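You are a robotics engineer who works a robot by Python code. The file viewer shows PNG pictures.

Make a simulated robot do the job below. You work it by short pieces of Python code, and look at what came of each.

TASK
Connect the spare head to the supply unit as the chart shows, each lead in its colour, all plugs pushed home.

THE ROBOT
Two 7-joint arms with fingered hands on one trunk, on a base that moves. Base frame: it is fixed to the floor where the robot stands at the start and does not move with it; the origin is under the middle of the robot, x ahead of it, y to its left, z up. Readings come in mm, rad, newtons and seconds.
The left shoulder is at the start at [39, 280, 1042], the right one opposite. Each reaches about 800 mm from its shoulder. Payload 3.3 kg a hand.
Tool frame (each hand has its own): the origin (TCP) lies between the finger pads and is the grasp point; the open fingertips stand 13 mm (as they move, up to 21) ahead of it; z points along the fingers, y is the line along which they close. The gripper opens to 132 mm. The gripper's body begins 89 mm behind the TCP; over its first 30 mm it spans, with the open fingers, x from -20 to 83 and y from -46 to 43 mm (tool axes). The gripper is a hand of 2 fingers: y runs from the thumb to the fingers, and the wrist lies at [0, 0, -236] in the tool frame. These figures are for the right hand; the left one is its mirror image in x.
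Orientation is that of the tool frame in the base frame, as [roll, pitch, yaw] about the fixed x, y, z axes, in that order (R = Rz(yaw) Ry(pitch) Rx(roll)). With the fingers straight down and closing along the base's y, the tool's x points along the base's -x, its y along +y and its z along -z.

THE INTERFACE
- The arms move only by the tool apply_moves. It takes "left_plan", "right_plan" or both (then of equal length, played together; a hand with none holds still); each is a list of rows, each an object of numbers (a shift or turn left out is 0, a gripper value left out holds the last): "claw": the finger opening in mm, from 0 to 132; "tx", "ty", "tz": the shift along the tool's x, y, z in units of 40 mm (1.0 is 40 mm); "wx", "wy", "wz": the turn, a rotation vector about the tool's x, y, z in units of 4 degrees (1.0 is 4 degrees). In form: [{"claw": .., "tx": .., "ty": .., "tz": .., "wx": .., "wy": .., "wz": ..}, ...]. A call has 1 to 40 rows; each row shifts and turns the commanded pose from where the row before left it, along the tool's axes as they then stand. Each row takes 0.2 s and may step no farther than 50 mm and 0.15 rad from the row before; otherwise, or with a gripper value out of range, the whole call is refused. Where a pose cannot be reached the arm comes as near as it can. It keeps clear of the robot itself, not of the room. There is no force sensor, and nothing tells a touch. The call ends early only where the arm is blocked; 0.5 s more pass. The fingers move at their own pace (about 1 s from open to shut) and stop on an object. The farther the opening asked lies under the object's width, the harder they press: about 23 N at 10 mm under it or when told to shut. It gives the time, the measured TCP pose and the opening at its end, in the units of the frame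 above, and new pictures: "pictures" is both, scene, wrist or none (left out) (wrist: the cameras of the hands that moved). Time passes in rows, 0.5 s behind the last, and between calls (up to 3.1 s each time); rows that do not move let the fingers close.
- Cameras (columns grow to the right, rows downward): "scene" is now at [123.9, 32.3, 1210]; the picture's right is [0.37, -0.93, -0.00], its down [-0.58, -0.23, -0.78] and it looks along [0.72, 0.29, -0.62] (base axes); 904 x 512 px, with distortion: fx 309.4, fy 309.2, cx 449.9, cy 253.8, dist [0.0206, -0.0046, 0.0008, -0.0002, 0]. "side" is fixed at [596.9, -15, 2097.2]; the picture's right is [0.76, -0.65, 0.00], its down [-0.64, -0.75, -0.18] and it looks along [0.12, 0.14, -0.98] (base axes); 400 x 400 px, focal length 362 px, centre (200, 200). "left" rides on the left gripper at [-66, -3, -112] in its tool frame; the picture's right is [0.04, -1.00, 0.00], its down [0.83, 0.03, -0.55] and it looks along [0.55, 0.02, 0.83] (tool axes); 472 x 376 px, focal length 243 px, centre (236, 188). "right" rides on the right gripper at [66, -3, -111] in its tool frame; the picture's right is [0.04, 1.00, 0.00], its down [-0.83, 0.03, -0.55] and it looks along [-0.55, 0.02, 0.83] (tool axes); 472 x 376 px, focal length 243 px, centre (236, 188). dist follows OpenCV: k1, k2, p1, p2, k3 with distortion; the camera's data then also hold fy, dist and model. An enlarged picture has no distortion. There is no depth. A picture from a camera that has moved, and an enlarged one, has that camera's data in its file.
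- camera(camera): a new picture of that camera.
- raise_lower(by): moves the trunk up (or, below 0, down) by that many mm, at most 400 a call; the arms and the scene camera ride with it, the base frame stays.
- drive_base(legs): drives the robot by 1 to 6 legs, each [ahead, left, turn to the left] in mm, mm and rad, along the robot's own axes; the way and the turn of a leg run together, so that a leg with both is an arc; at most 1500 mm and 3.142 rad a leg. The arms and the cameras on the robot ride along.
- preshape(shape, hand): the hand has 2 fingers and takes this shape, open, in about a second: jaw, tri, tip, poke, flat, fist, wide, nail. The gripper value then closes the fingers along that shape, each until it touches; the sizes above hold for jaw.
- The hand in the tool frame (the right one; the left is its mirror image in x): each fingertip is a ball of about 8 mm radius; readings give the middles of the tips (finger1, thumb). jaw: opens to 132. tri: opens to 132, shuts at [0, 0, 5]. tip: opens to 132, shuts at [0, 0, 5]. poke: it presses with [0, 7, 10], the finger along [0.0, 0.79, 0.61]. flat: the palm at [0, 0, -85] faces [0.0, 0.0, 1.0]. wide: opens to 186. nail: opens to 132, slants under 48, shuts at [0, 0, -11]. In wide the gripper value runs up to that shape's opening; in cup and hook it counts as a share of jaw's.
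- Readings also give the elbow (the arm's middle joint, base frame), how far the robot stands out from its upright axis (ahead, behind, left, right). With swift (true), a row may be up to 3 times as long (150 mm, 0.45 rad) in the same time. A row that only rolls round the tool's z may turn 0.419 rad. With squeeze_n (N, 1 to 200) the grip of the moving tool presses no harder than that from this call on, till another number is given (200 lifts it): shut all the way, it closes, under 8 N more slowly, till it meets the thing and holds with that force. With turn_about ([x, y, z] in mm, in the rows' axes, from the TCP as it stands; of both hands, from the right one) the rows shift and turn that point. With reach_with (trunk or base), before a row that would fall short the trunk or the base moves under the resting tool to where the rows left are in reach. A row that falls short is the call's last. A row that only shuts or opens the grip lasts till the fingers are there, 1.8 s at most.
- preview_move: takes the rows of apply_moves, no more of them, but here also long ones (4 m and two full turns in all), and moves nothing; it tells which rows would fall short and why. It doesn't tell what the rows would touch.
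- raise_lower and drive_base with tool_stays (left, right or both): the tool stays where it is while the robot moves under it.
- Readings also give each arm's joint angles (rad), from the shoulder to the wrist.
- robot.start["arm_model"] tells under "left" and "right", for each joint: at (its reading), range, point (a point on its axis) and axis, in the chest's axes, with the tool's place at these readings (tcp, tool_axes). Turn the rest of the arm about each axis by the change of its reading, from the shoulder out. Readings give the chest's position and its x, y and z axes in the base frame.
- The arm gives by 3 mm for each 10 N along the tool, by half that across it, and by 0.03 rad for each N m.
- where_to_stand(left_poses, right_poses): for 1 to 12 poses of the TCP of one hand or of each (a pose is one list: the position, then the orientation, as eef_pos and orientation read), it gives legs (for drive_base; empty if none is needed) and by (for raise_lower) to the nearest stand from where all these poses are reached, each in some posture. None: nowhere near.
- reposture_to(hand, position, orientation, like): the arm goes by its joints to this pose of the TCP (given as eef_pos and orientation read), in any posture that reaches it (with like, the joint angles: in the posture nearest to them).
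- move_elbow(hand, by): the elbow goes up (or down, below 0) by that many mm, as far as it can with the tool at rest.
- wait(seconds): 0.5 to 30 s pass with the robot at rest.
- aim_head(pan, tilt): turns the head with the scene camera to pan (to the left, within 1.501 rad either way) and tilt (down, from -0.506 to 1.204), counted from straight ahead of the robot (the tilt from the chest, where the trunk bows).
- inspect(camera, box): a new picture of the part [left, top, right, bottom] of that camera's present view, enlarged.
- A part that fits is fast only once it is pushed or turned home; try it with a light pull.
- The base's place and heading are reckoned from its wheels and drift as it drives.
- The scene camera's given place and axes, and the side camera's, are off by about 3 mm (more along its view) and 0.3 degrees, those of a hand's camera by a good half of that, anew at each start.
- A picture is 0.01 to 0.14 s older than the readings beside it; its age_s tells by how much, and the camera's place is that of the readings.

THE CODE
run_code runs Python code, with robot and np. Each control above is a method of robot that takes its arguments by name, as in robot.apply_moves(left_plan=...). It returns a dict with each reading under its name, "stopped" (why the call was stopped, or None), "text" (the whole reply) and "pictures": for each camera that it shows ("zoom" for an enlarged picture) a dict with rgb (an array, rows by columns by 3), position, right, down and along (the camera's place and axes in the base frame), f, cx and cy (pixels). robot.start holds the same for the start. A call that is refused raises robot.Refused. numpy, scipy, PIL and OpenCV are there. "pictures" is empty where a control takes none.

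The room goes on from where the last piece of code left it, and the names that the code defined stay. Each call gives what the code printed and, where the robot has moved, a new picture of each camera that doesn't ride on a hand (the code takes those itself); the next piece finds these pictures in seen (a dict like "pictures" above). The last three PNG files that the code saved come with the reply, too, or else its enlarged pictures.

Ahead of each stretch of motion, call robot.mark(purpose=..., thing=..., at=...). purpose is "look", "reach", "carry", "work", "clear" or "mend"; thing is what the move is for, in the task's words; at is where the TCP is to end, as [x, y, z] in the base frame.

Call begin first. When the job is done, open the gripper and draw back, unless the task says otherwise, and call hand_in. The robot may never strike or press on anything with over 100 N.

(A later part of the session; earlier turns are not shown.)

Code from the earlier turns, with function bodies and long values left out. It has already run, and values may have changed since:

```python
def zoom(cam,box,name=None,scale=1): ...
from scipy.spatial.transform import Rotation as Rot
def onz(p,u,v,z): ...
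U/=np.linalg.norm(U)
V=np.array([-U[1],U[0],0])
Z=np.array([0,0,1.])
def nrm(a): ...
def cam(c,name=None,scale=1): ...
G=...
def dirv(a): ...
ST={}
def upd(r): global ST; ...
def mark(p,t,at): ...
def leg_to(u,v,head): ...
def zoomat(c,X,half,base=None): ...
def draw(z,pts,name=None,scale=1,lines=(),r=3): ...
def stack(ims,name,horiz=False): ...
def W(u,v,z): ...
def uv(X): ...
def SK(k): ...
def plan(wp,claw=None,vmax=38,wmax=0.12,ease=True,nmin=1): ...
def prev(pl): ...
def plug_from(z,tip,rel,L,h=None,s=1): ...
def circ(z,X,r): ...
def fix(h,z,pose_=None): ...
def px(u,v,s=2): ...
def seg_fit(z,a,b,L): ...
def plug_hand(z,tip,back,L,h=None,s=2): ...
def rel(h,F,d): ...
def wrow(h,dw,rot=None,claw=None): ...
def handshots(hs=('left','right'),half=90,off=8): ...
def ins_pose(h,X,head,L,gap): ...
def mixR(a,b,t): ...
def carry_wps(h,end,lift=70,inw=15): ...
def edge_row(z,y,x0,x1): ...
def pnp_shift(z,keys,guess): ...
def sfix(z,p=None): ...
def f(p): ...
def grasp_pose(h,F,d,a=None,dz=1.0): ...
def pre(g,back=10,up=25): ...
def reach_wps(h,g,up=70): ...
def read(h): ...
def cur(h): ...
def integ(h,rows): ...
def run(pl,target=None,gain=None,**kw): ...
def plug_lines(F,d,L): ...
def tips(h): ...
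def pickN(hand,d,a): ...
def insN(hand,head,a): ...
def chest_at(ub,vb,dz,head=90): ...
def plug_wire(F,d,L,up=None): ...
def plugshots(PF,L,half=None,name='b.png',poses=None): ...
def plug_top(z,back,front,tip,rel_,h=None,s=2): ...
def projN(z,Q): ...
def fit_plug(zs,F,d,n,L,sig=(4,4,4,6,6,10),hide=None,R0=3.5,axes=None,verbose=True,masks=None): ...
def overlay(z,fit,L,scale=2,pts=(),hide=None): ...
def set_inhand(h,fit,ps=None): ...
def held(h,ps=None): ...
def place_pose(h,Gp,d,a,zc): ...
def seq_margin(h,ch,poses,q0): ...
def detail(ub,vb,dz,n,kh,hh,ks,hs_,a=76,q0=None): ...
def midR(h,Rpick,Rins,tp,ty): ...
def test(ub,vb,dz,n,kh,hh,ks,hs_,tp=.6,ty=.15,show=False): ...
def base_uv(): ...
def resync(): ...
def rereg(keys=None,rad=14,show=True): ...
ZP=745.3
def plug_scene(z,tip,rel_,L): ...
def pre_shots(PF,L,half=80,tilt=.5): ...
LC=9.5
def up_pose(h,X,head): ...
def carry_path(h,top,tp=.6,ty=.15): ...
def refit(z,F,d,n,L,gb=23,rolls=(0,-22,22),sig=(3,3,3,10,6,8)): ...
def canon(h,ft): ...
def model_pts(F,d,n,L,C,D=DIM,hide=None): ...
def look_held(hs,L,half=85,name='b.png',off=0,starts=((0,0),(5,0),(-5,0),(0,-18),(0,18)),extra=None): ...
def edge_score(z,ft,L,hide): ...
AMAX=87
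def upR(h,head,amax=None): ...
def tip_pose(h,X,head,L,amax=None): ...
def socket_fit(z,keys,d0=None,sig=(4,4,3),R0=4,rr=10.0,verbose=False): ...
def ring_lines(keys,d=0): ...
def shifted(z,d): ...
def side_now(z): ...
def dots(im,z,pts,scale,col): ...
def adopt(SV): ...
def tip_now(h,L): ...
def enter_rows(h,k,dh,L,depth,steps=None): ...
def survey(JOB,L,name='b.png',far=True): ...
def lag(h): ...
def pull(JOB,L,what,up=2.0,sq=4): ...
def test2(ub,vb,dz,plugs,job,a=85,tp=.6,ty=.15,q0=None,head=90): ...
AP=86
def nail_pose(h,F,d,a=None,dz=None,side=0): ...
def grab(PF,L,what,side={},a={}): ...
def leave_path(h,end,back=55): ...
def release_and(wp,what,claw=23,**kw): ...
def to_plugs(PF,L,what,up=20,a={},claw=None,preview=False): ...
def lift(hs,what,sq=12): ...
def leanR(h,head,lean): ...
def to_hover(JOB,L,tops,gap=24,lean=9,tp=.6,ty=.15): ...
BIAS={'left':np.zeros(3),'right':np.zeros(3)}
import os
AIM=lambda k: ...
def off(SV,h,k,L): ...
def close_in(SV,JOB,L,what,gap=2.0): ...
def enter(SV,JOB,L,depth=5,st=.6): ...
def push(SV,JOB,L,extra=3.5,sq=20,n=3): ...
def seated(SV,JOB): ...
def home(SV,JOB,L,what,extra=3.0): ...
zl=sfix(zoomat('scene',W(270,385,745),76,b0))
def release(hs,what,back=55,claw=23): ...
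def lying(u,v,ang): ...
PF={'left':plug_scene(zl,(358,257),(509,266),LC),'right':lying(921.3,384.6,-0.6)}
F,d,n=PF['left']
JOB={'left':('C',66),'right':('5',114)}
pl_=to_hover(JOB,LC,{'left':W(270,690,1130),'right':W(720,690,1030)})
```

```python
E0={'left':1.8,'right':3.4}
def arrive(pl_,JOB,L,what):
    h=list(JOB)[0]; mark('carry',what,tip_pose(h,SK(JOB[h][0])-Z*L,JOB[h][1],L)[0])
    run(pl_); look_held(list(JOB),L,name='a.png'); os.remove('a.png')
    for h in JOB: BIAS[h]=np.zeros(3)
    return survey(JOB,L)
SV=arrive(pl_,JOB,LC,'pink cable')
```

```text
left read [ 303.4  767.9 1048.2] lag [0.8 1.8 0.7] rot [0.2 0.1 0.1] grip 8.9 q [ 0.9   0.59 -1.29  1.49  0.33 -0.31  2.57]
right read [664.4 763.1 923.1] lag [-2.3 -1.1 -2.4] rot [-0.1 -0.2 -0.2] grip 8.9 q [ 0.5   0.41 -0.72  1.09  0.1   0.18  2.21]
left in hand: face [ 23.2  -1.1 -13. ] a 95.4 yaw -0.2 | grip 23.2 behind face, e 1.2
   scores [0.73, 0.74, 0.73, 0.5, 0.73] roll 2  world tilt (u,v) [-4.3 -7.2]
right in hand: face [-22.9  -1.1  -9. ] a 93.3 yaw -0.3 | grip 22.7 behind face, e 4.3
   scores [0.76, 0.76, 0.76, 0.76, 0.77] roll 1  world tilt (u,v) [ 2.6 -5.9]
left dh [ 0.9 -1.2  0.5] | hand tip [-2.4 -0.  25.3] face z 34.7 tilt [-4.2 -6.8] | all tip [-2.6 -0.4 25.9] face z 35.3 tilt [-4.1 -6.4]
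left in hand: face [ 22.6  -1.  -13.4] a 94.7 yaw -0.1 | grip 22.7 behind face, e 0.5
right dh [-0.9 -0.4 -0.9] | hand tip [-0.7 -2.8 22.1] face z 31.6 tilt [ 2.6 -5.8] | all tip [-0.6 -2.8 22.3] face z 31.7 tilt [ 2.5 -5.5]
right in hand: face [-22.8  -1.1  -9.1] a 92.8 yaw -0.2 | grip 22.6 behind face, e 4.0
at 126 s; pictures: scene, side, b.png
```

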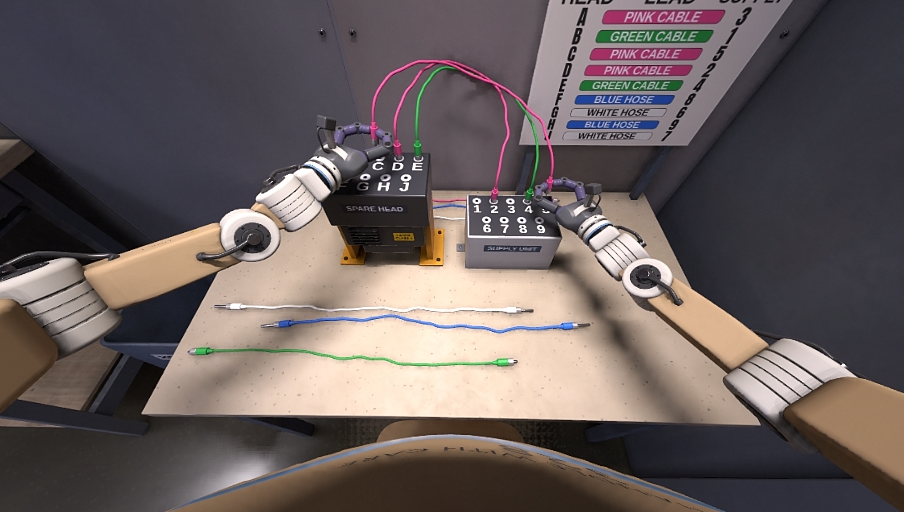

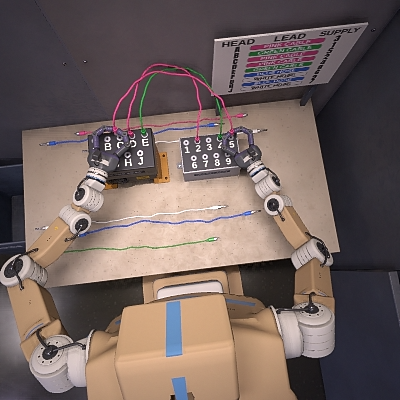

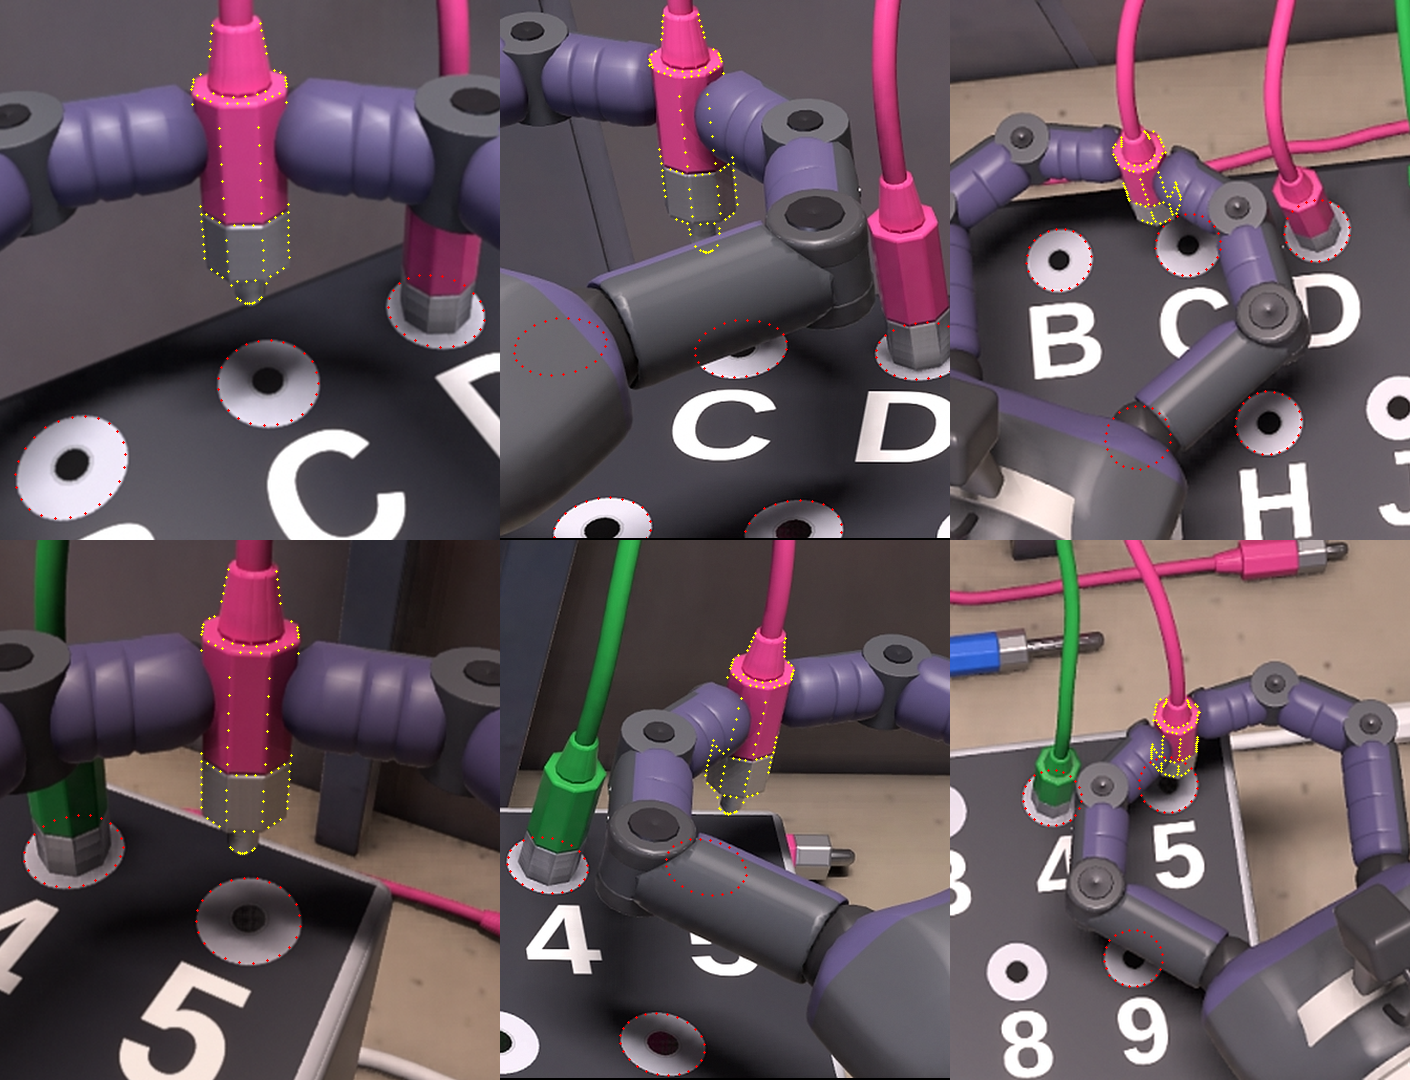

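```python
def insert(SV,JOB,L,what,st=.8):
    SV=close_in(SV,JOB,L,what)
    if not all(np.linalg.norm(off(SV,h,k,L)[0][:2])<3.4 and 0.3<-off(SV,h,k,L)[0][2]<7 for h,(k,hd) in JOB.items()): print('STOP: off'); return SV
    SV=enter(SV,JOB,L,st=st)
    if not all(np.linalg.norm(off(SV,h,k,L)[0][:2])<1.6 and off(SV,h,k,L)[0][2]>1.2 for h,(k,hd) in JOB.items()): print('STOP: not in'); return SV
    return home(SV,JOB,L,what)
SV=insert(SV,JOB,LC,'pink cable')
```

```text
left read [ 305.1  770.  1023.8] lag [-0.7  1.7 -0.3] rot [ 0.   0.1 -0.2] grip 8.9 q [ 0.86  0.55 -1.3   1.41  0.37 -0.24  2.55]
right read [666.8 766.8 904.5] lag [ 1.1 -0.   1. ] rot [ 0.  -0.  -0.2] grip 8.4 q [ 0.53  0.36 -0.72  0.97  0.1   0.27  2.19]
left dh [1.2 0.3 0.3] | hand tip [-1.2  0.1  1.2] face z 10.6 tilt [-4.3 -7. ] | all tip [-1.2  0.2  1.2] face z 10.6 tilt [-4.3 -6.9]
left in hand: face [ 23.1  -1.1 -13.2] a 95.2 yaw -0.2 | grip 23.1 behind face, e 0.9
right dh [ 0.  -0.5 -1.7] | hand tip [0.9 0.9 4.4] face z 13.8 tilt [ 2.6 -5.9] | all tip [0.9 0.7 4.7] face z 14.1 tilt [ 2.5 -5.6]
right in hand: face [-22.6  -1.1  -9.3] a 93.0 yaw -0.3 | grip 22.4 behind face, e 3.9
left read [ 304.   764.2 1019.1] lag [-0.9 -1.3  1.1] rot [ 0.3 -0.1 -0.1] grip 8.8 q [ 0.84  0.55 -1.3   1.4   0.38 -0.23  2.54]
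right read [665.9 765.  897.6] lag [0.1 0.7 3.7] rot [ 0.  -0.1 -0.1] grip 8.4 q [ 0.53  0.35 -0.72  0.92  0.11  0.31  2.19]
left dh [ 0.6 -2.5  0. ] | hand tip [-0.7 -1.7 -2.9] face z 6.6 tilt [-2.4 -4.3] | all tip [ 0.4  1.  -3. ] face z 6.5 tilt [-1.  -0.6]
left in hand: face [ 22.6  -1.2 -10.2] a 88.3 yaw -0.6 | grip 22.6 behind face, e 1.1
right dh [-1.2  0.4 -0.9] | hand tip [-0.3  0.5 -2.6] face z 6.9 tilt [-0.2 -1.4] | all tip [-0.6  1.5 -3.1] face z 6.4 tilt [-0.4 -0.5]
right in hand: face [-22.4  -1.4  -6.3] a 87.2 yaw -1.0 | grip 22.7 behind face, e 4.6
left read [ 304.9  765.6 1012.9] lag [0.9 0.9 4.4] rot [ 0.4 -0.2  0. ] grip 7.7 q [ 0.83  0.54 -1.29  1.37  0.39 -0.21  2.54]
right read [667.5 764.8 891.1] lag [1.2 1.7 6.6] rot [ 0.3  0.1 -0.1] grip 7.9 q [ 0.54  0.32 -0.72  0.85  0.11  0.36  2.18]
left dh [ 1.8 -0.7 -0.3] | hand tip [-0.7 -1.2 -8.2] face z 1.3 tilt [-1.  -2.2] | all tip [-0.6 -0.9 -8.5] face z 1.0 tilt [-1.1 -2.6]
left in hand: face [ 22.3  -1.1 -11.7] a 90.3 yaw -1.1 | grip 22.3 behind face, e 0.5
right dh [ 0.1  0.5 -0.4] | hand tip [-0.2  0.1 -9.5] face z -0.0 tilt [-0.4 -1.7] | all tip [-0.2  0.2 -9.5] face z -0.0 tilt [-0.5 -1.3]
right in hand: face [-21.9  -1.5  -7.3] a 88.2 yaw -1.3 | grip 22.1 behind face, e 4.0
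NOT flush {'left': 0.9877501889193354, 'right': -0.03956869608441593}
at 131 s; pictures: scene, side, b.png
```

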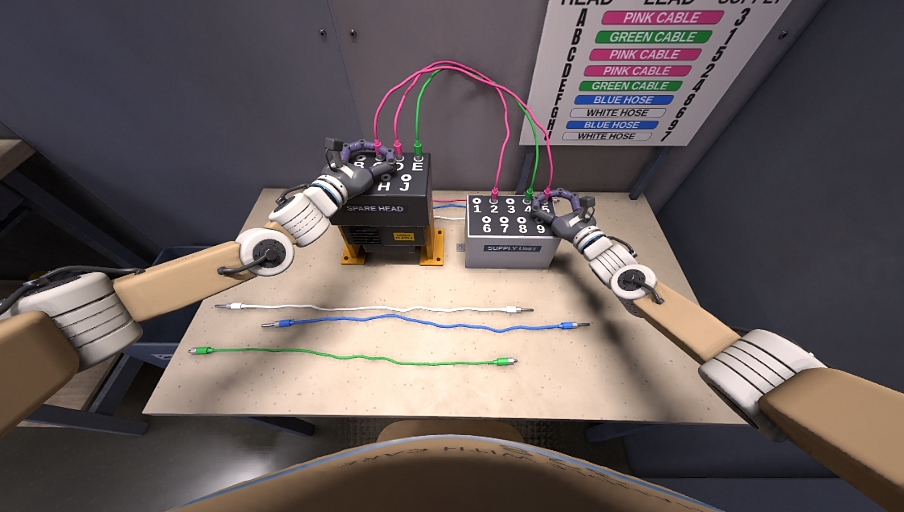

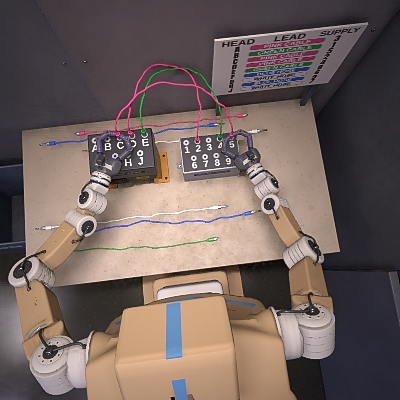

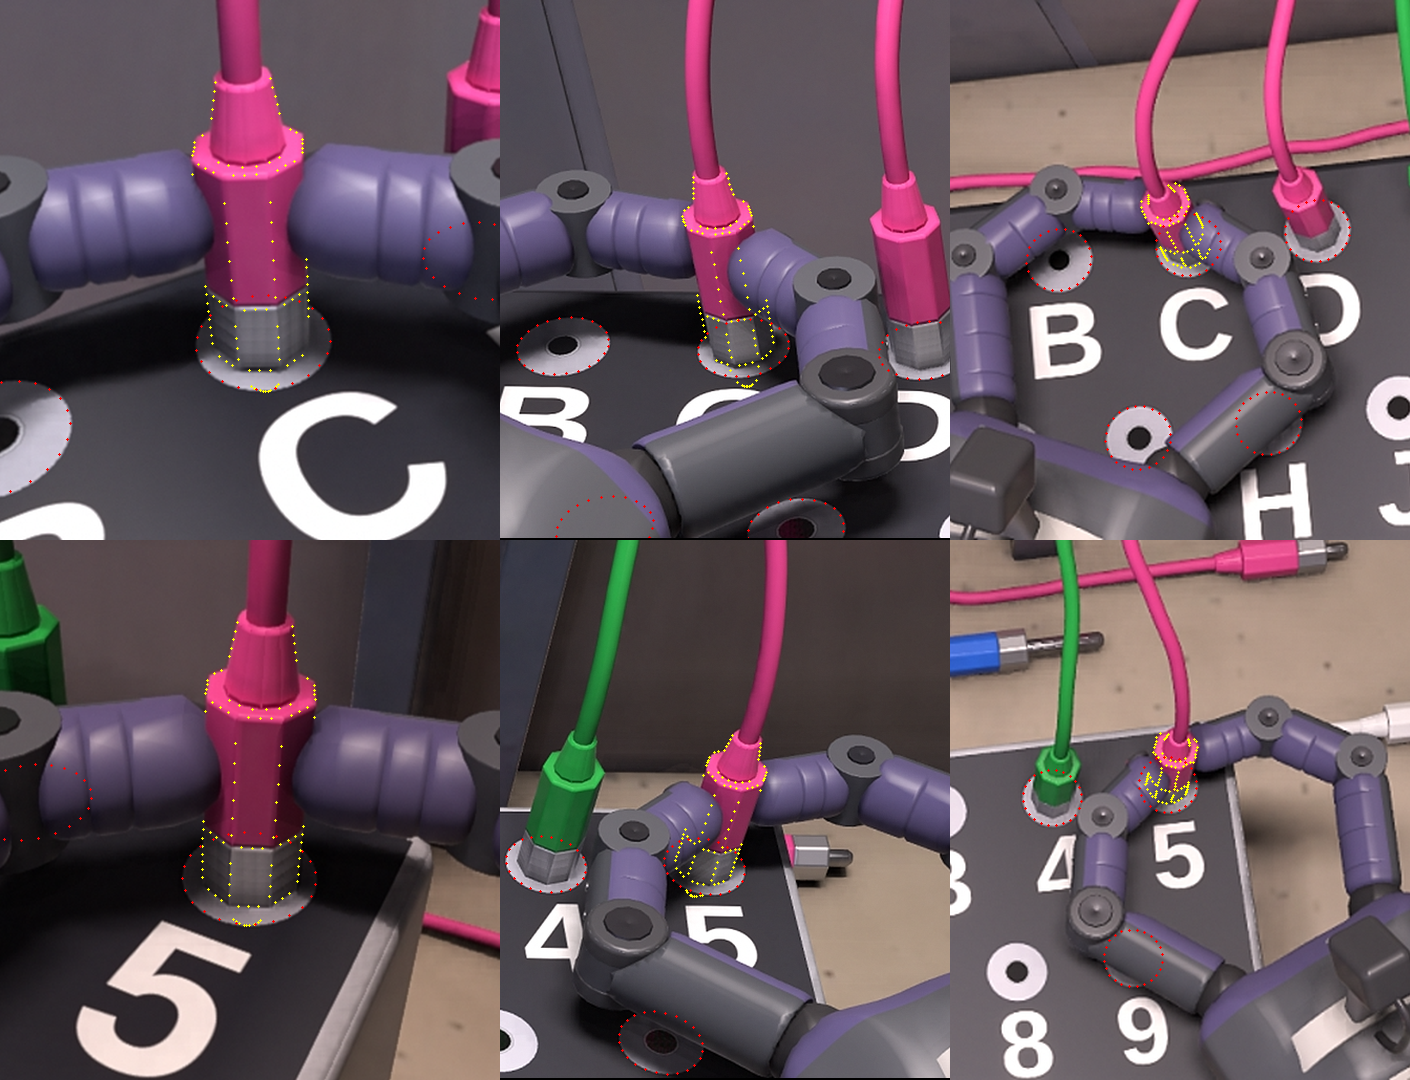

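```python
def seated(SV,JOB):
    out={}
    for h,(k,hd) in JOB.items():
        F,d,n=SV[h]['f3']; v=F-SV[h]['views'][0]['position']; hv=nrm(v-Z*v[2]); e=(F+d*3-SK(k))@hv-0.3
        out[h]=round(float(F[2]-SK(k)[2]+e*(-v[2])/(v@hv)),2)
    return out
print(seated(SV,JOB))
SV=pull(JOB,LC,'pink cable'); print(seated(SV,JOB))
for ub,vb,dz in [(456,126,218),(400,126,218),(350,126,218),(330,130,200),(300,130,218)]:
    print(ub,vb,dz,test2(ub,vb,dz,G['g2'],{'left':('B',66),'right':('1',70)},a=88))
```

```text
{'left': -0.03, 'right': 0.07}
left read [ 302.6  763.8 1013.7] lag [-1.4 -1.  -1.2] rot [0.  0.  0.1] grip 8.0 q [ 0.83  0.56 -1.29  1.41  0.39 -0.23  2.53]
right read [668.  762.4 892.5] lag [ 1.7 -0.7 -0.6] rot [ 0.  -0.  -0.1] grip 8.3 q [ 0.52  0.34 -0.71  0.91  0.11  0.32  2.18]
left dh [ 0.4 -1.4 -0.1] | hand tip [-0.8 -1.5 -7.9] face z 1.6 tilt [-0.9 -2. ] | all tip [-0.6 -0.9 -8.5] face z 1.0 tilt [-1.1 -2.5]
left in hand: face [ 22.9  -1.5 -10.1] a 89.9 yaw -1.2 | grip 22.9 behind face, e 1.9
right dh [ 0.1 -1.1 -1.5] | hand tip [-0.1 -0.2 -9.2] face z 0.3 tilt [-0.3 -1.3] | all tip [-0.2  0.2 -9.6] face z -0.1 tilt [-0.3 -1.2]
right in hand: face [-24.4  -1.7  -6.2] a 87.8 yaw -1.1 | grip 24.6 behind face, e 4.9
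{'left': -0.06, 'right': -0.03}
456 126 218  B 0.16@11/j7 e0 q4 1.38 elb 35; 1 -0.18@20/j7 e31 q4 0.21 elb 899;
400 126 218  B 0.17@11/j7 e0 q4 1.36 elb 9; 1 -0.15@20/j7 e19 q4 0.21 elb 877;
350 126 218  B 0.19@11/j7 e0 q4 1.30 elb -8; 1 -0.06@18/j2 e4 q4 0.18 elb 850;
330 130 200  B 0.13@11/j7 e0 q4 1.36 elb -24; 1 -0.01@20/j2 e3 q4 0.33 elb 845;
300 130 218  B 0.21@10/j7 e0 q4 1.22 elb -24; 1 0.05@20/j2 e2 q4 0.31 elb 819;
at 132 s; pictures: scene, side, b.png
```

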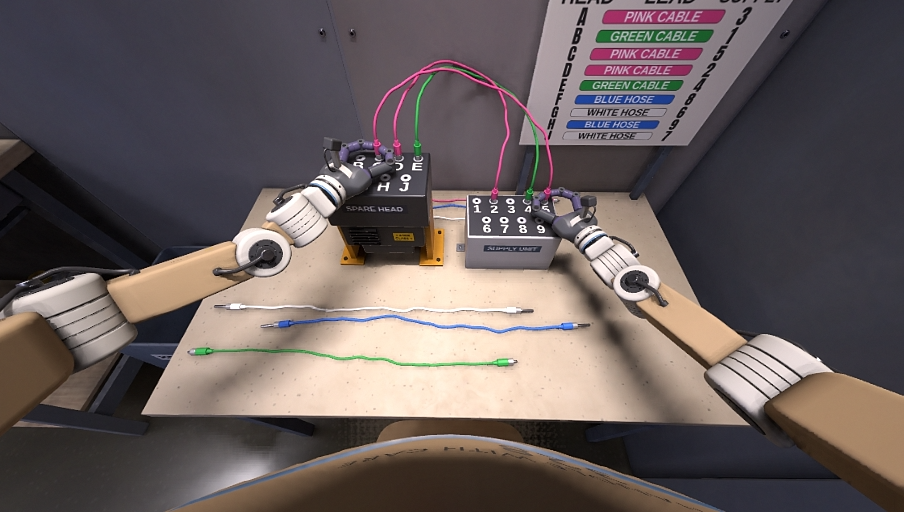

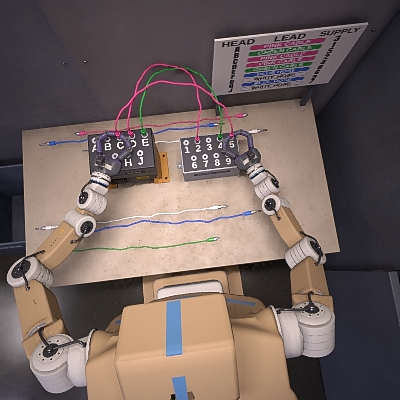

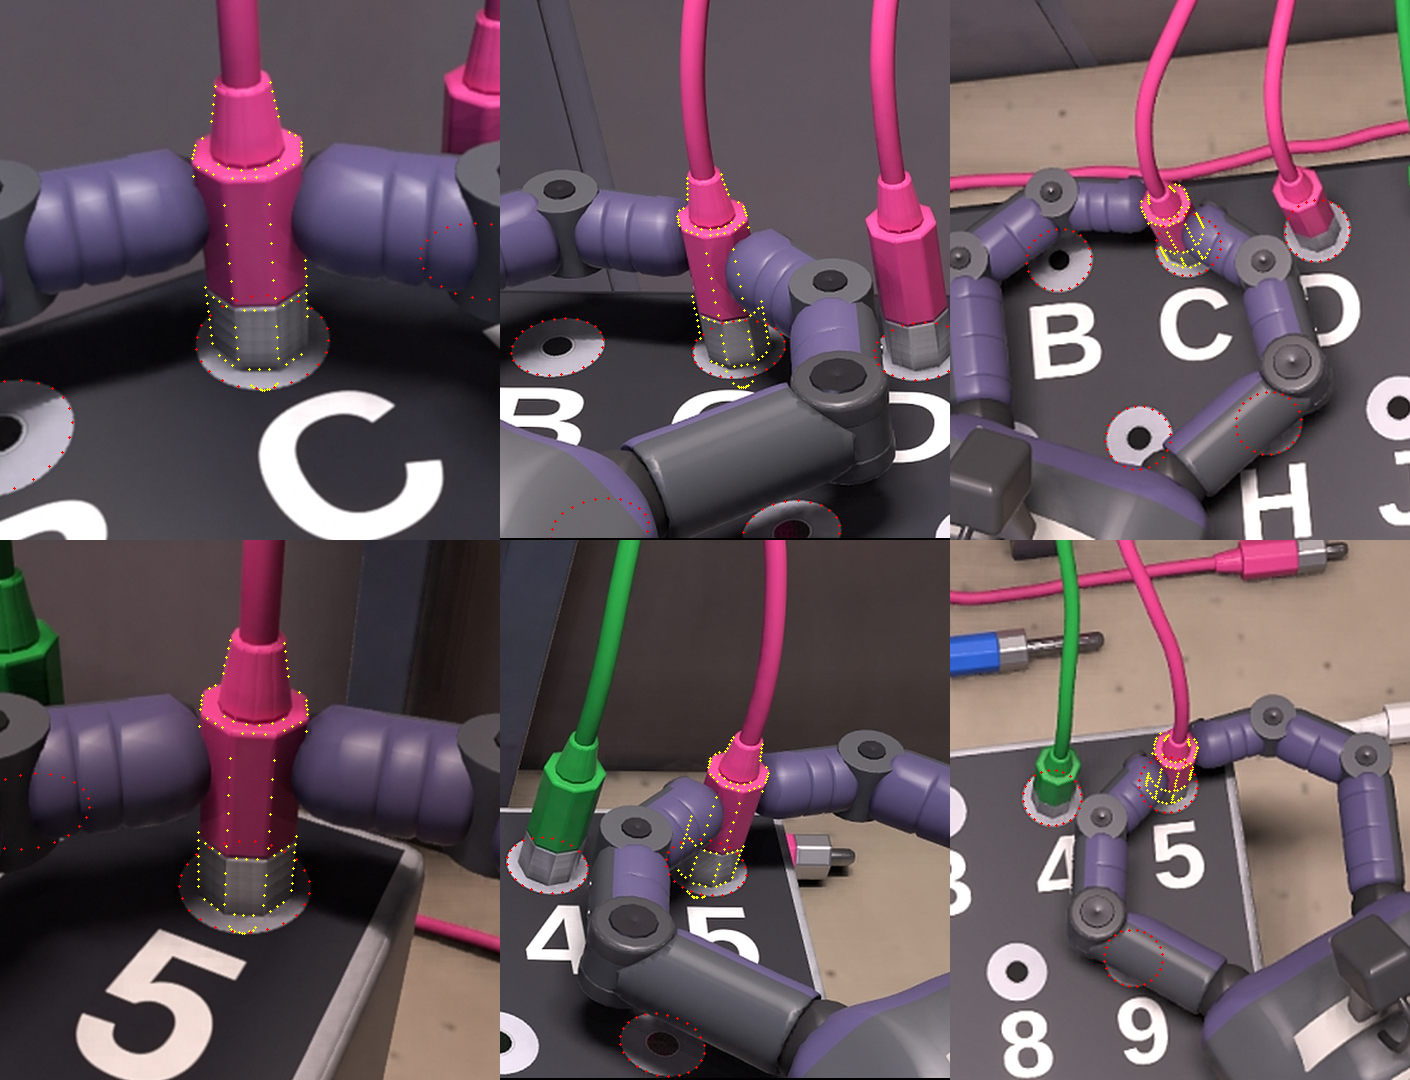

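```python
import inspect as _i
z=cam('scene','a.png',1.6); z=cam('side','b.png',2.5)
```

```text
at 132 s; pictures: a.png, b.png
```

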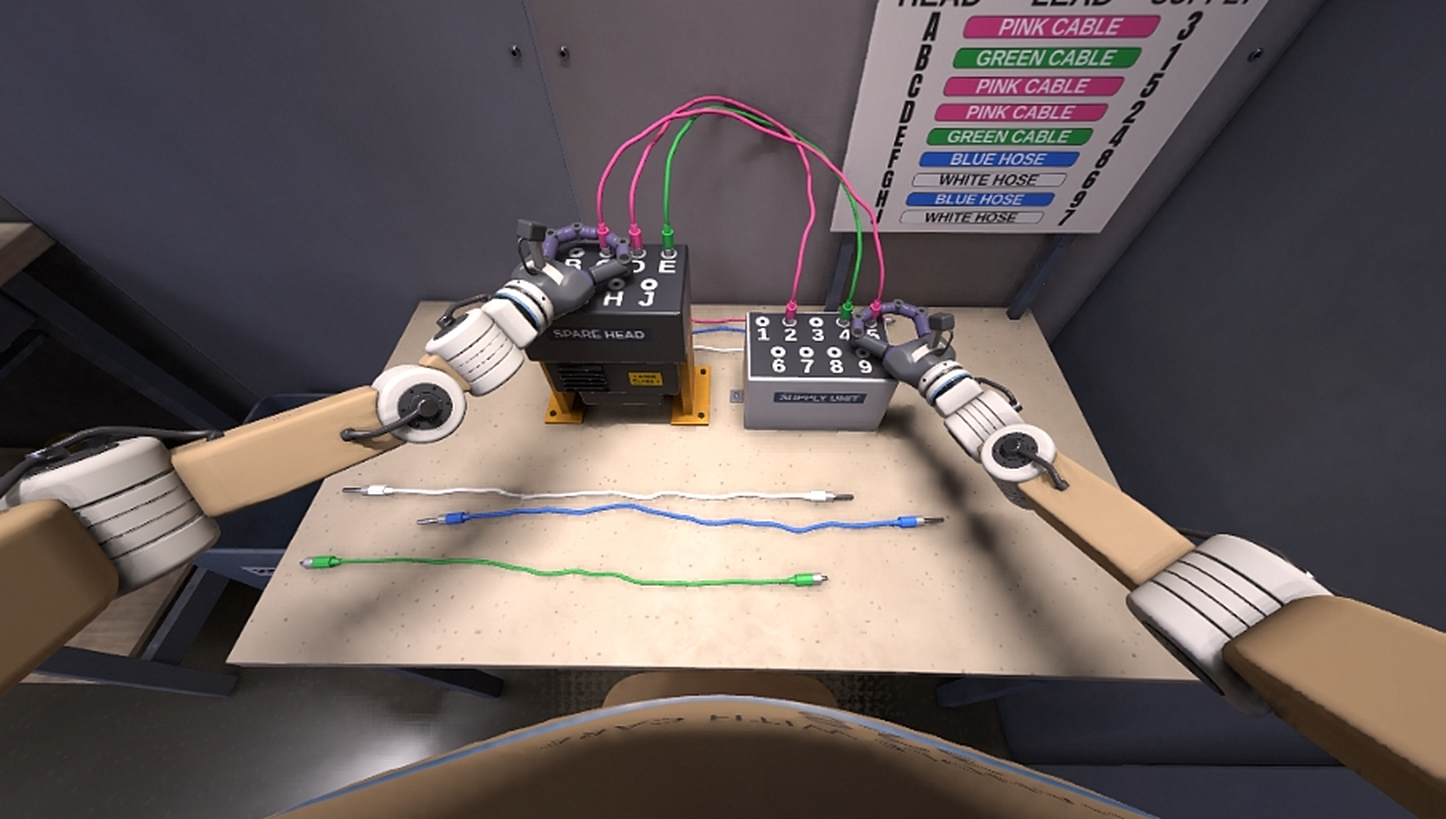

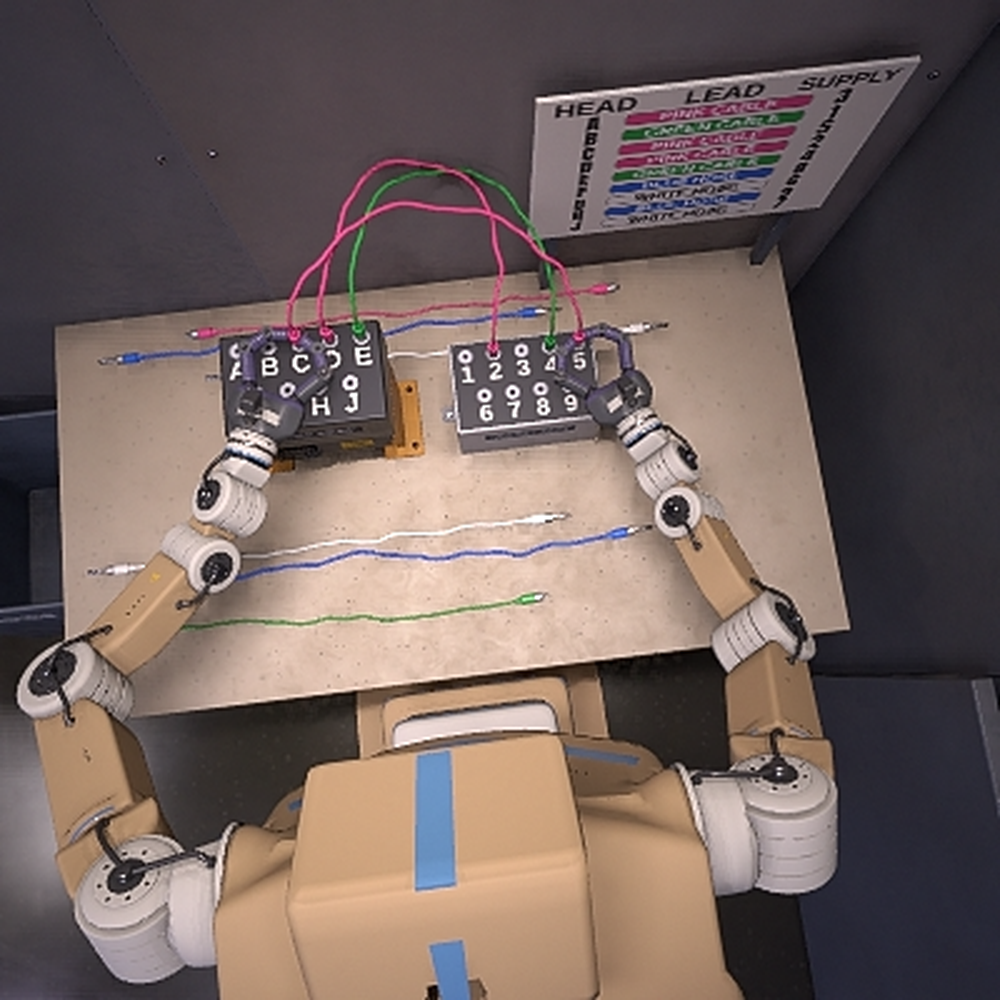

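```python
print(robot.start['stands out'])
b0=sfix(cam('scene'))
zl=sfix(zoomat('scene',W(-65,425,745),60,b0)); zr=sfix(zoomat('scene',W(555,418,745),60,b0))
stack([draw(zl,[]),draw(zr,[])],'a.png')
zs_=side_now(zoom('side',[60,220,340,400])); draw(zs_,[],'b.png',scale=2.2)
zf=sfix(zoom('scene',[100,330,800,512])); draw(zf,[],'c.png',scale=1.6)
print(np.array(zf['rgb']).shape,np.array(zs_['rgb']).shape)
JOB={'left':('B',66),'right':('1',70)}
for ub,vb,dz,hd in [(300,130,218,90),(260,130,218,90),(300,130,150,90),(300,120,218,80),(340,120,218,80),(380,110,218,75),(300,130,280,90)]:
    print((ub,vb,dz,hd),test2(ub,vb,dz,[(-64,425,180),(553,416,5)],JOB,a=87,head=hd))
```

```text
[528.0, 280.0, 399.0, 379.0]
(513, 904, 3) (400, 400, 3)
(300, 130, 218, 90)  B 0.22@11/j7 e0 q4 1.22 elb -23; 1 0.05@20/j2 e2 q4 0.31 elb 820;
(260, 130, 218, 90)  B 0.23@10/j7 e0 q4 1.10 elb -29; 1 0.11@12/j5 e2 q4 0.32 elb 790;
(300, 130, 150, 90)  B -0.01@11/j7 e1 q4 1.47 elb -42; 1 0.06@12/j7 e2 q4 0.83 elb 837;
(300, 120, 218, 80)  B 0.16@11/j7 e1 q4 1.42 elb -44; 1 -0.13@20/j7 e24 q4 0.21 elb 788;
(340, 120, 218, 80)  B 0.14@11/j7 e0 q4 1.50 elb -36; 1 -0.15@20/j7 e29 q4 0.21 elb 814;
(380, 110, 218, 75)  B 0.12@11/j7 e0 q4 1.60 elb -30; 1 -0.18@20/j7 e52 q4 0.21 elb 812;
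(300, 130, 280, 90)  B 0.43@10/j7 e0 q4 0.89 elb 19; 1 0.06@16/j2 e20 q4 0.21 elb 794;
at 132 s; pictures: a.png, b.png, c.png
```

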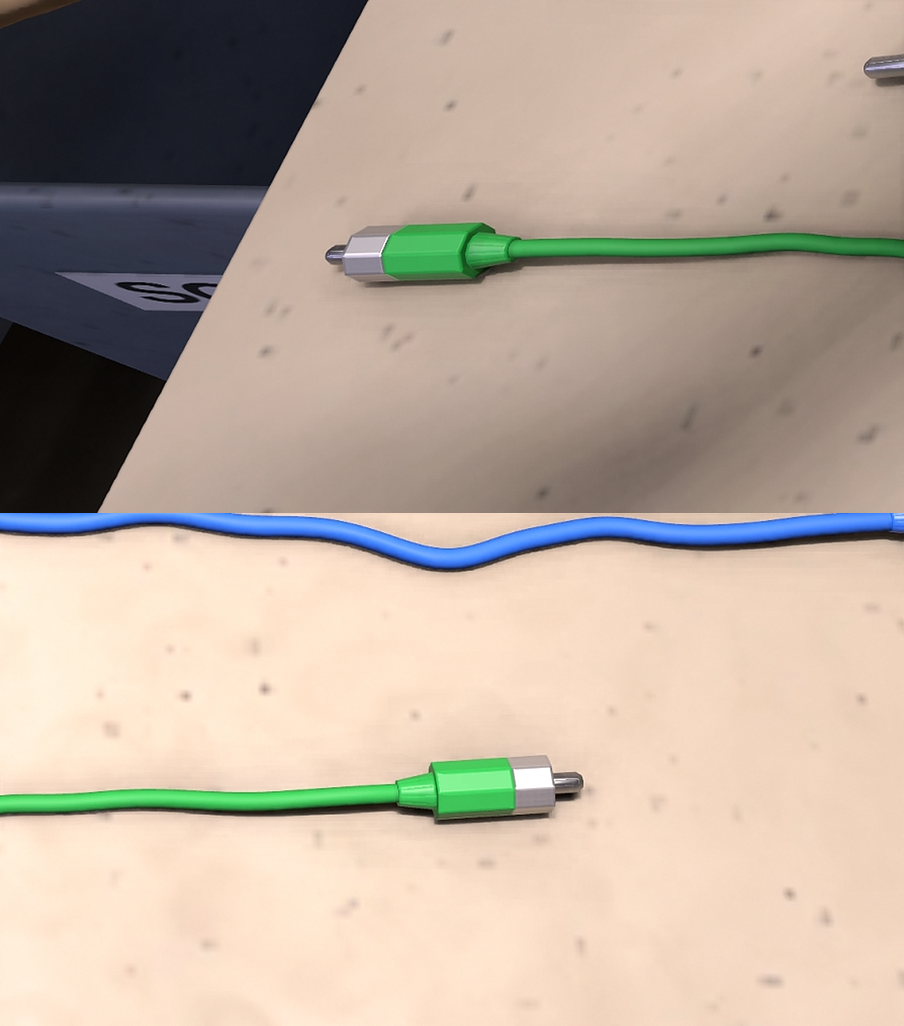

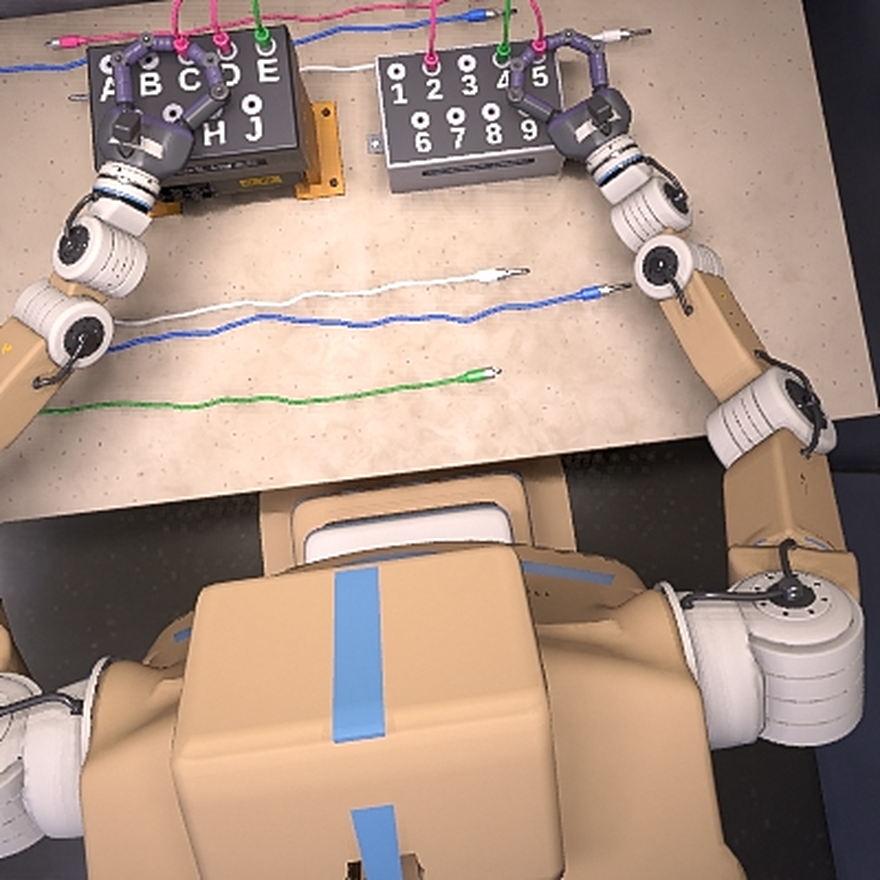

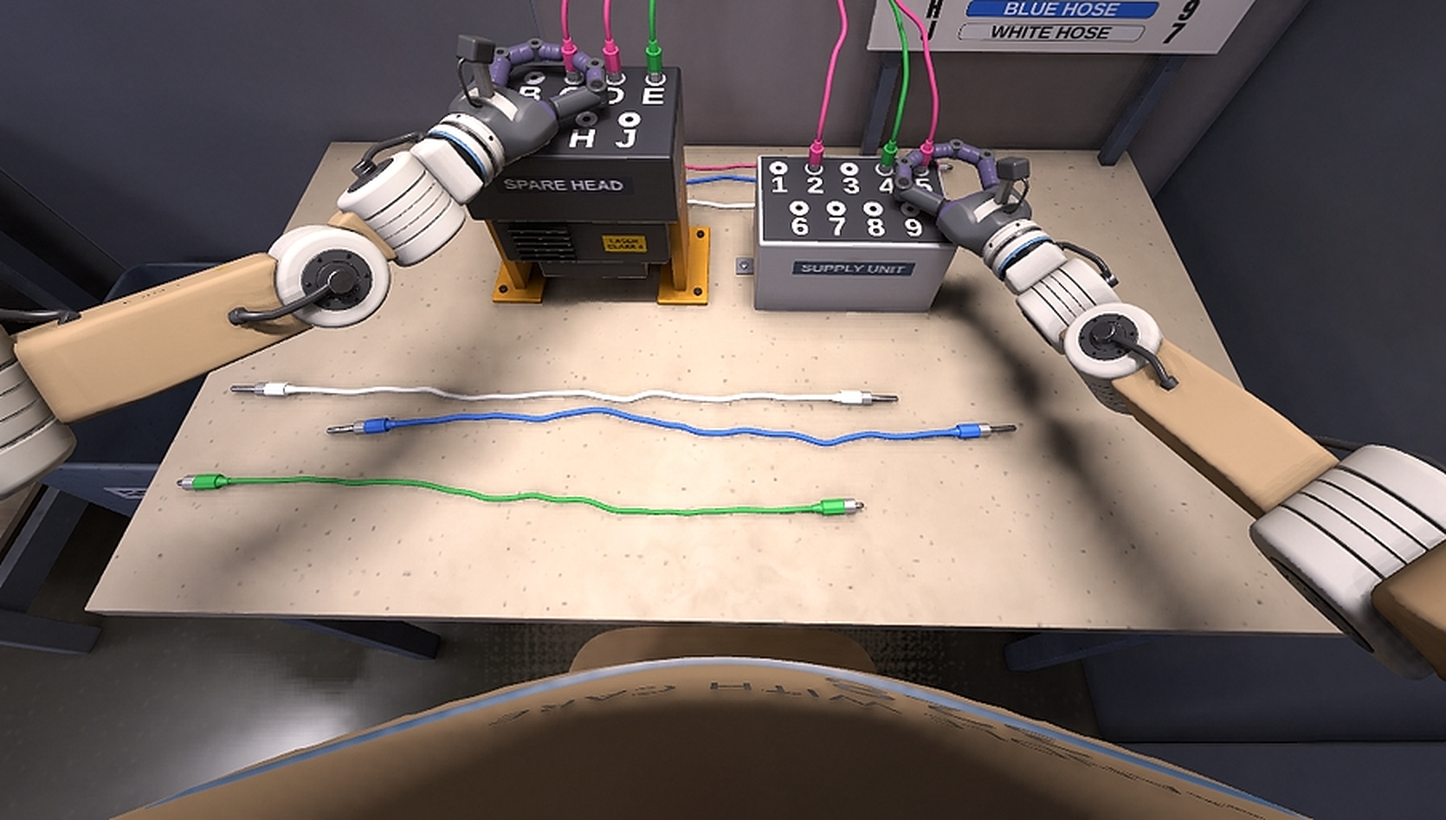

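```python
PF={'left':plug_scene(zl,(327,255),(515,248),LC),'right':plug_scene(zr,(583,783-513),(398,793-513),LC)}
for nm,p in [('foot L',(432,657)),('foot L2',(395,648)),('foot R',(1010,668)),('foot R2',(1040,668)),('shelf foot',(95,650)),('cab',(1090,740))]:
    print(nm,uv(onz(zf,p[0]/1.6,p[1]/1.6,0)))
for zz in (150,250,350):
    print(zz,'base side cam',[uv(onz(zs_,x/2.2,y/2.2,zz)).round(0) for x,y in [(260,495),(262,570),(562,460),(577,545)]],'scene',[uv(onz(zf,x/1.6,y/1.6,zz)).round(0) for x,y in [(570,672),(600,632),(850,632),(876,672)]])
for zz in (350,500,650,740):
    print(zz,'frame',[uv(onz(zs_,x/2.2,y/2.2,zz)).round(0) for x,y in [(293,505),(525,478),(305,535),(512,510)]])
for ub,vb,dz,hd in [(260,130,180,90),(240,130,190,90),(280,130,190,90),(280,130,190,98),(320,125,190,100),(260,130,200,95)]:
    print((ub,vb,dz,hd),test2(ub,vb,dz,[(-64,425,180),(553,416,5)],JOB,a=87,head=hd))
```

```text
len 52.0 ang -176.8 tip [-99.24 425.37 745.3 ]
fit dp [-0.2  0.2 -0.   0.  -0.4 -3.3] n [128] rms 0.43
  face [-89.33 425.9  745.28] ang -177.2
len 51.2 ang 4.1 tip [591.04 415.03 745.3 ]
fit dp [-0.2  0.2 -0.   0.1  0.5  0.7] n [133] rms 0.48
  face [581.48 414.79 745.23] ang 4.6
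foot L [-89.62 344.21   0.  ]
foot L2 [-163.22  357.6     0.  ]
foot R [984.93 345.82   0.  ]
foot R2 [1040.46  346.82    0.  ]
shelf foot [-724.97  344.22    0.  ]
cab [1099.29  239.      0.  ]
150 base side cam [array([201., 302., 150.]), array([194., 181., 150.]), array([711., 299., 150.]), array([716., 159., 150.])] scene [array([202., 314., 150.]), array([244., 373., 150.]), array([669., 380., 150.]), array([706., 323., 150.])]
250 base side cam [array([217., 303., 250.]), array([210., 188., 250.]), array([700., 300., 250.]), array([706., 167., 250.])] scene [array([222., 306., 250.]), array([261., 361., 250.]), array([652., 368., 250.]), array([686., 315., 250.])]
350 base side cam [array([233., 303., 350.]), array([226., 195., 350.]), array([690., 301., 350.]), array([695., 175., 350.])] scene [array([242., 299., 350.]), array([278., 348., 350.]), array([634., 355., 350.]), array([666., 306., 350.])]
350 frame [array([280., 283., 350.]), array([631., 281., 350.]), array([294., 237., 350.]), array([605., 237., 350.])]
500 frame [array([300., 286., 500.]), array([620., 284., 500.]), array([312., 244., 500.]), array([597., 244., 500.])]
650 frame [array([319., 289., 650.]), array([609., 287., 650.]), array([330., 251., 650.]), array([588., 251., 650.])]
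740 frame [array([331., 291., 740.]), array([603., 289., 740.]), array([341., 255., 740.]), array([583., 255., 740.])]
(260, 130, 180, 90)  B 0.09@10/j7 e0 q4 1.26 elb -45; 1 0.05@12/j5 e1 q4 0.76 elb 801;
(240, 130, 190, 90)  B 0.12@10/j7 e0 q4 1.16 elb -43; 1 0.07@12/j5 e1 q4 0.72 elb 782;
(280, 130, 190, 90)  B 0.12@11/j7 e0 q4 1.28 elb -39; 1 0.05@12/j5 e1 q4 0.55 elb 814;
(280, 130, 190, 98)  B 0.18@11/j7 e0 q4 1.04 elb -11; 1 0.04@12/j5 e1 q4 0.96 elb 821;
(320, 125, 190, 100)  B 0.19@11/j7 e0 q4 1.05 elb 9; 1 0.05@12/j5 e1 q4 0.86 elb 850;
(260, 130, 200, 95)  B 0.20@11/j7 e0 q4 1.03 elb -20; 1 0.06@12/j5 e1 q4 0.81 elb 802;
at 132 s; pictures: none, as the robot has not moved
```

```python
for ub,vb,dz,hd in [(260,130,218,95),(250,128,218,95),(240,130,218,93)]:
    print((ub,vb,dz,hd),test2(ub,vb,dz,[(-66,427,183),(558,413,4.6)],JOB,a=87,head=hd))
def pre_base(pose,ub,vb,head):
    (u0,v0),h0=base_uv(); Rz=Rot.from_euler('z',np.radians(h0-head)).as_matrix()
    return W(u0,v0,0)+Rz@(pose[0]-W(ub,vb,0)),Rz@pose[1]
BT=(255,128,95)
ends={}
for h in PF:
    P,R=nail_pose(h,*PF[h][:2]); ends[h]=pre_base((P+Z*55,R),*BT); print(h,uv(ends[h][0]))
wp={h:leave_path(h,ends[h]) for h in PF}
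for h in wp: print([uv(w[0]).round(0) for w in wp[h]])
pl_=release_and(wp,'pink cable',vmax=36); prev(pl_); print({h:lag(h).round(1) for h in PF},AP,AMAX)
print(pl_['left_plan'][:4])
```

```text
(260, 130, 218, 95)  B 0.25@10/j7 e0 q4 0.94 elb -9; 1 0.08@12/j5 e1 q4 0.60 elb 798;
(250, 128, 218, 95)  B 0.25@10/j7 e0 q4 0.89 elb -7; 1 0.08@12/j5 e1 q4 0.62 elb 789;
(240, 130, 218, 93)  B 0.23@10/j7 e0 q4 0.93 elb -18; 1 0.10@12/j5 e1 q4 0.55 elb 779;
left [158.39 449.77 789.12]
right [782.44 386.7  790.3 ]
[array([ 282.,  714., 1027.]), array([ 245.,  585., 1037.]), array([202., 517., 928.]), array([158., 450., 789.])]
[array([688., 713., 905.]), array([717., 585., 915.]), array([750., 486., 868.]), array([782., 387., 790.])]
rows 23 | every row is in reach
left fingertips at the last pose, as now bent (base frame): [[380.0, 298.0, 799.0], [366.0, 276.0, 800.0]]
right fingertips at the last pose, as now bent (base frame): [[885.0, -76.0, 802.0], [871.0, -98.0, 802.0]]
{'left': array([-1.7, -0.1, -1.2]), 'right': array([ 1.1, -1.5, -0.6])} 86 87
[{'claw': 23}, {'tx': -0.09709451518693658, 'ty': 0.04470533802356254, 'tz': -0.30759875074530874, 'wx': 0.0, 'wy': 0.0, 'wz': 0.0}, {'tx': -0.0937508753927809, 'ty': -0.019588307930000673, 'tz': -0.6811243498968867, 'wx': 0.0, 'wy': 0.0, 'wz': 0.0}, {'tx': -0.054205684889935726, 'ty': -0.03691804919909671, 'tz': -0.5933022584167009, 'wx': 0.779960425312209, 'wy': 0.36193237521564714, 'wz': 0.16499946157329554}]
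at 132 s; pictures: scene, side
```

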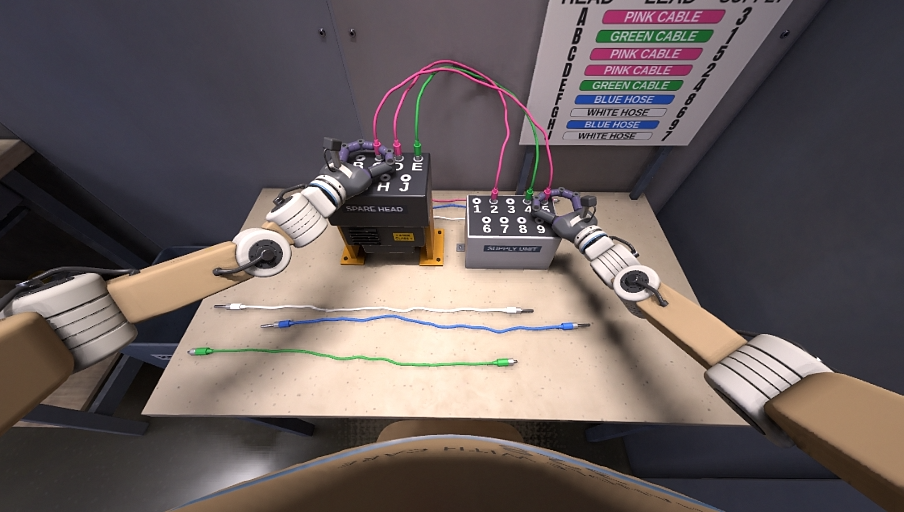

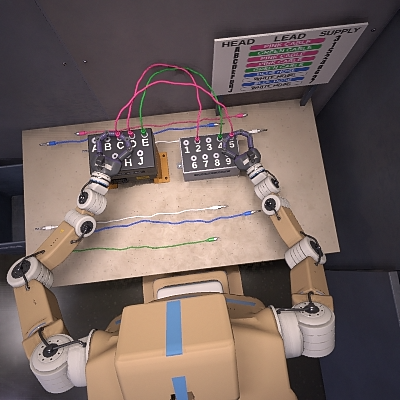

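```python
release(['left','right'],'pink cable')
mark('reach','green cable',nail_pose('left',*PF['left'][:2])[0])
run(plan({h:leave_path(h,ends[h],back=0)[1:] for h in ends}))
PFuv={h:(uv(PF[h][0]),np.degrees(np.arctan2(PF[h][1]@V,PF[h][1]@U))) for h in PF}
r=upd(robot.drive_base(legs=[leg_to(*BT)])); resync(); rereg()
PF={h:lying(PFuv[h][0][0],PFuv[h][0][1],PFuv[h][1]) for h in PFuv}
for h in PF: print(h,uv(read(h)[0]),uv(nail_pose(h,*PF[h][:2])[0]))
```

```text
left read [ 281.2  713.2 1024.9] lag [-0.5 -1.3 -2. ] rot [ 0.1 -0.   0. ] grip 23.4 q [ 0.76  0.73 -1.31  1.68  0.46 -0.31  2.48]
right read [690.2 713.  905.5] lag [1.7 0.2 0.4] rot [-0.1 -0.1 -0.2] grip 23.2 q [ 0.34  0.53 -0.72  1.26  0.18  0.2   2.23]
left read [158.6 447.7 791.1] lag [ 0.2 -2.1  2. ] rot [-0.2 -0.2 -0.2] grip 23.3 q [ 1.26  0.69 -1.8   1.77 -1.24 -0.36  2.59]
right read [783.9 388.3 791.8] lag [1.5 1.6 1.5] rot [0.1 0.3 0.3] grip 23.2 q [ 1.01  0.91 -1.56  2.02 -1.36 -0.54  2.64]
frame [  2.65 -14.54   0.  ] -30.697232658549737 res {'A': [-0.3, -0.1], 'B': [-0.2, 0.1], 'F': [-0.2, 0.0], 'G': [-0.1, 0.1], 'H': [0.0, 0.1], 'J': [0.1, 0.1], '1': [-0.2, -0.1], '3': [0.1, 0.0], '6': [0.1, -0.1], '7': [0.2, -0.0], '8': [0.2, 0.0], '9': [0.4, -0.0]}
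base (array([250.85, 124.09]), np.float64(95.15498461076736))
left [-71.35 422.52 789.4 ] [-67.22 427.49 734.13]
right [558.96 414.12 791.  ] [559.85 413.56 735.33]
at 142 s; pictures: scene, side, a.png
```

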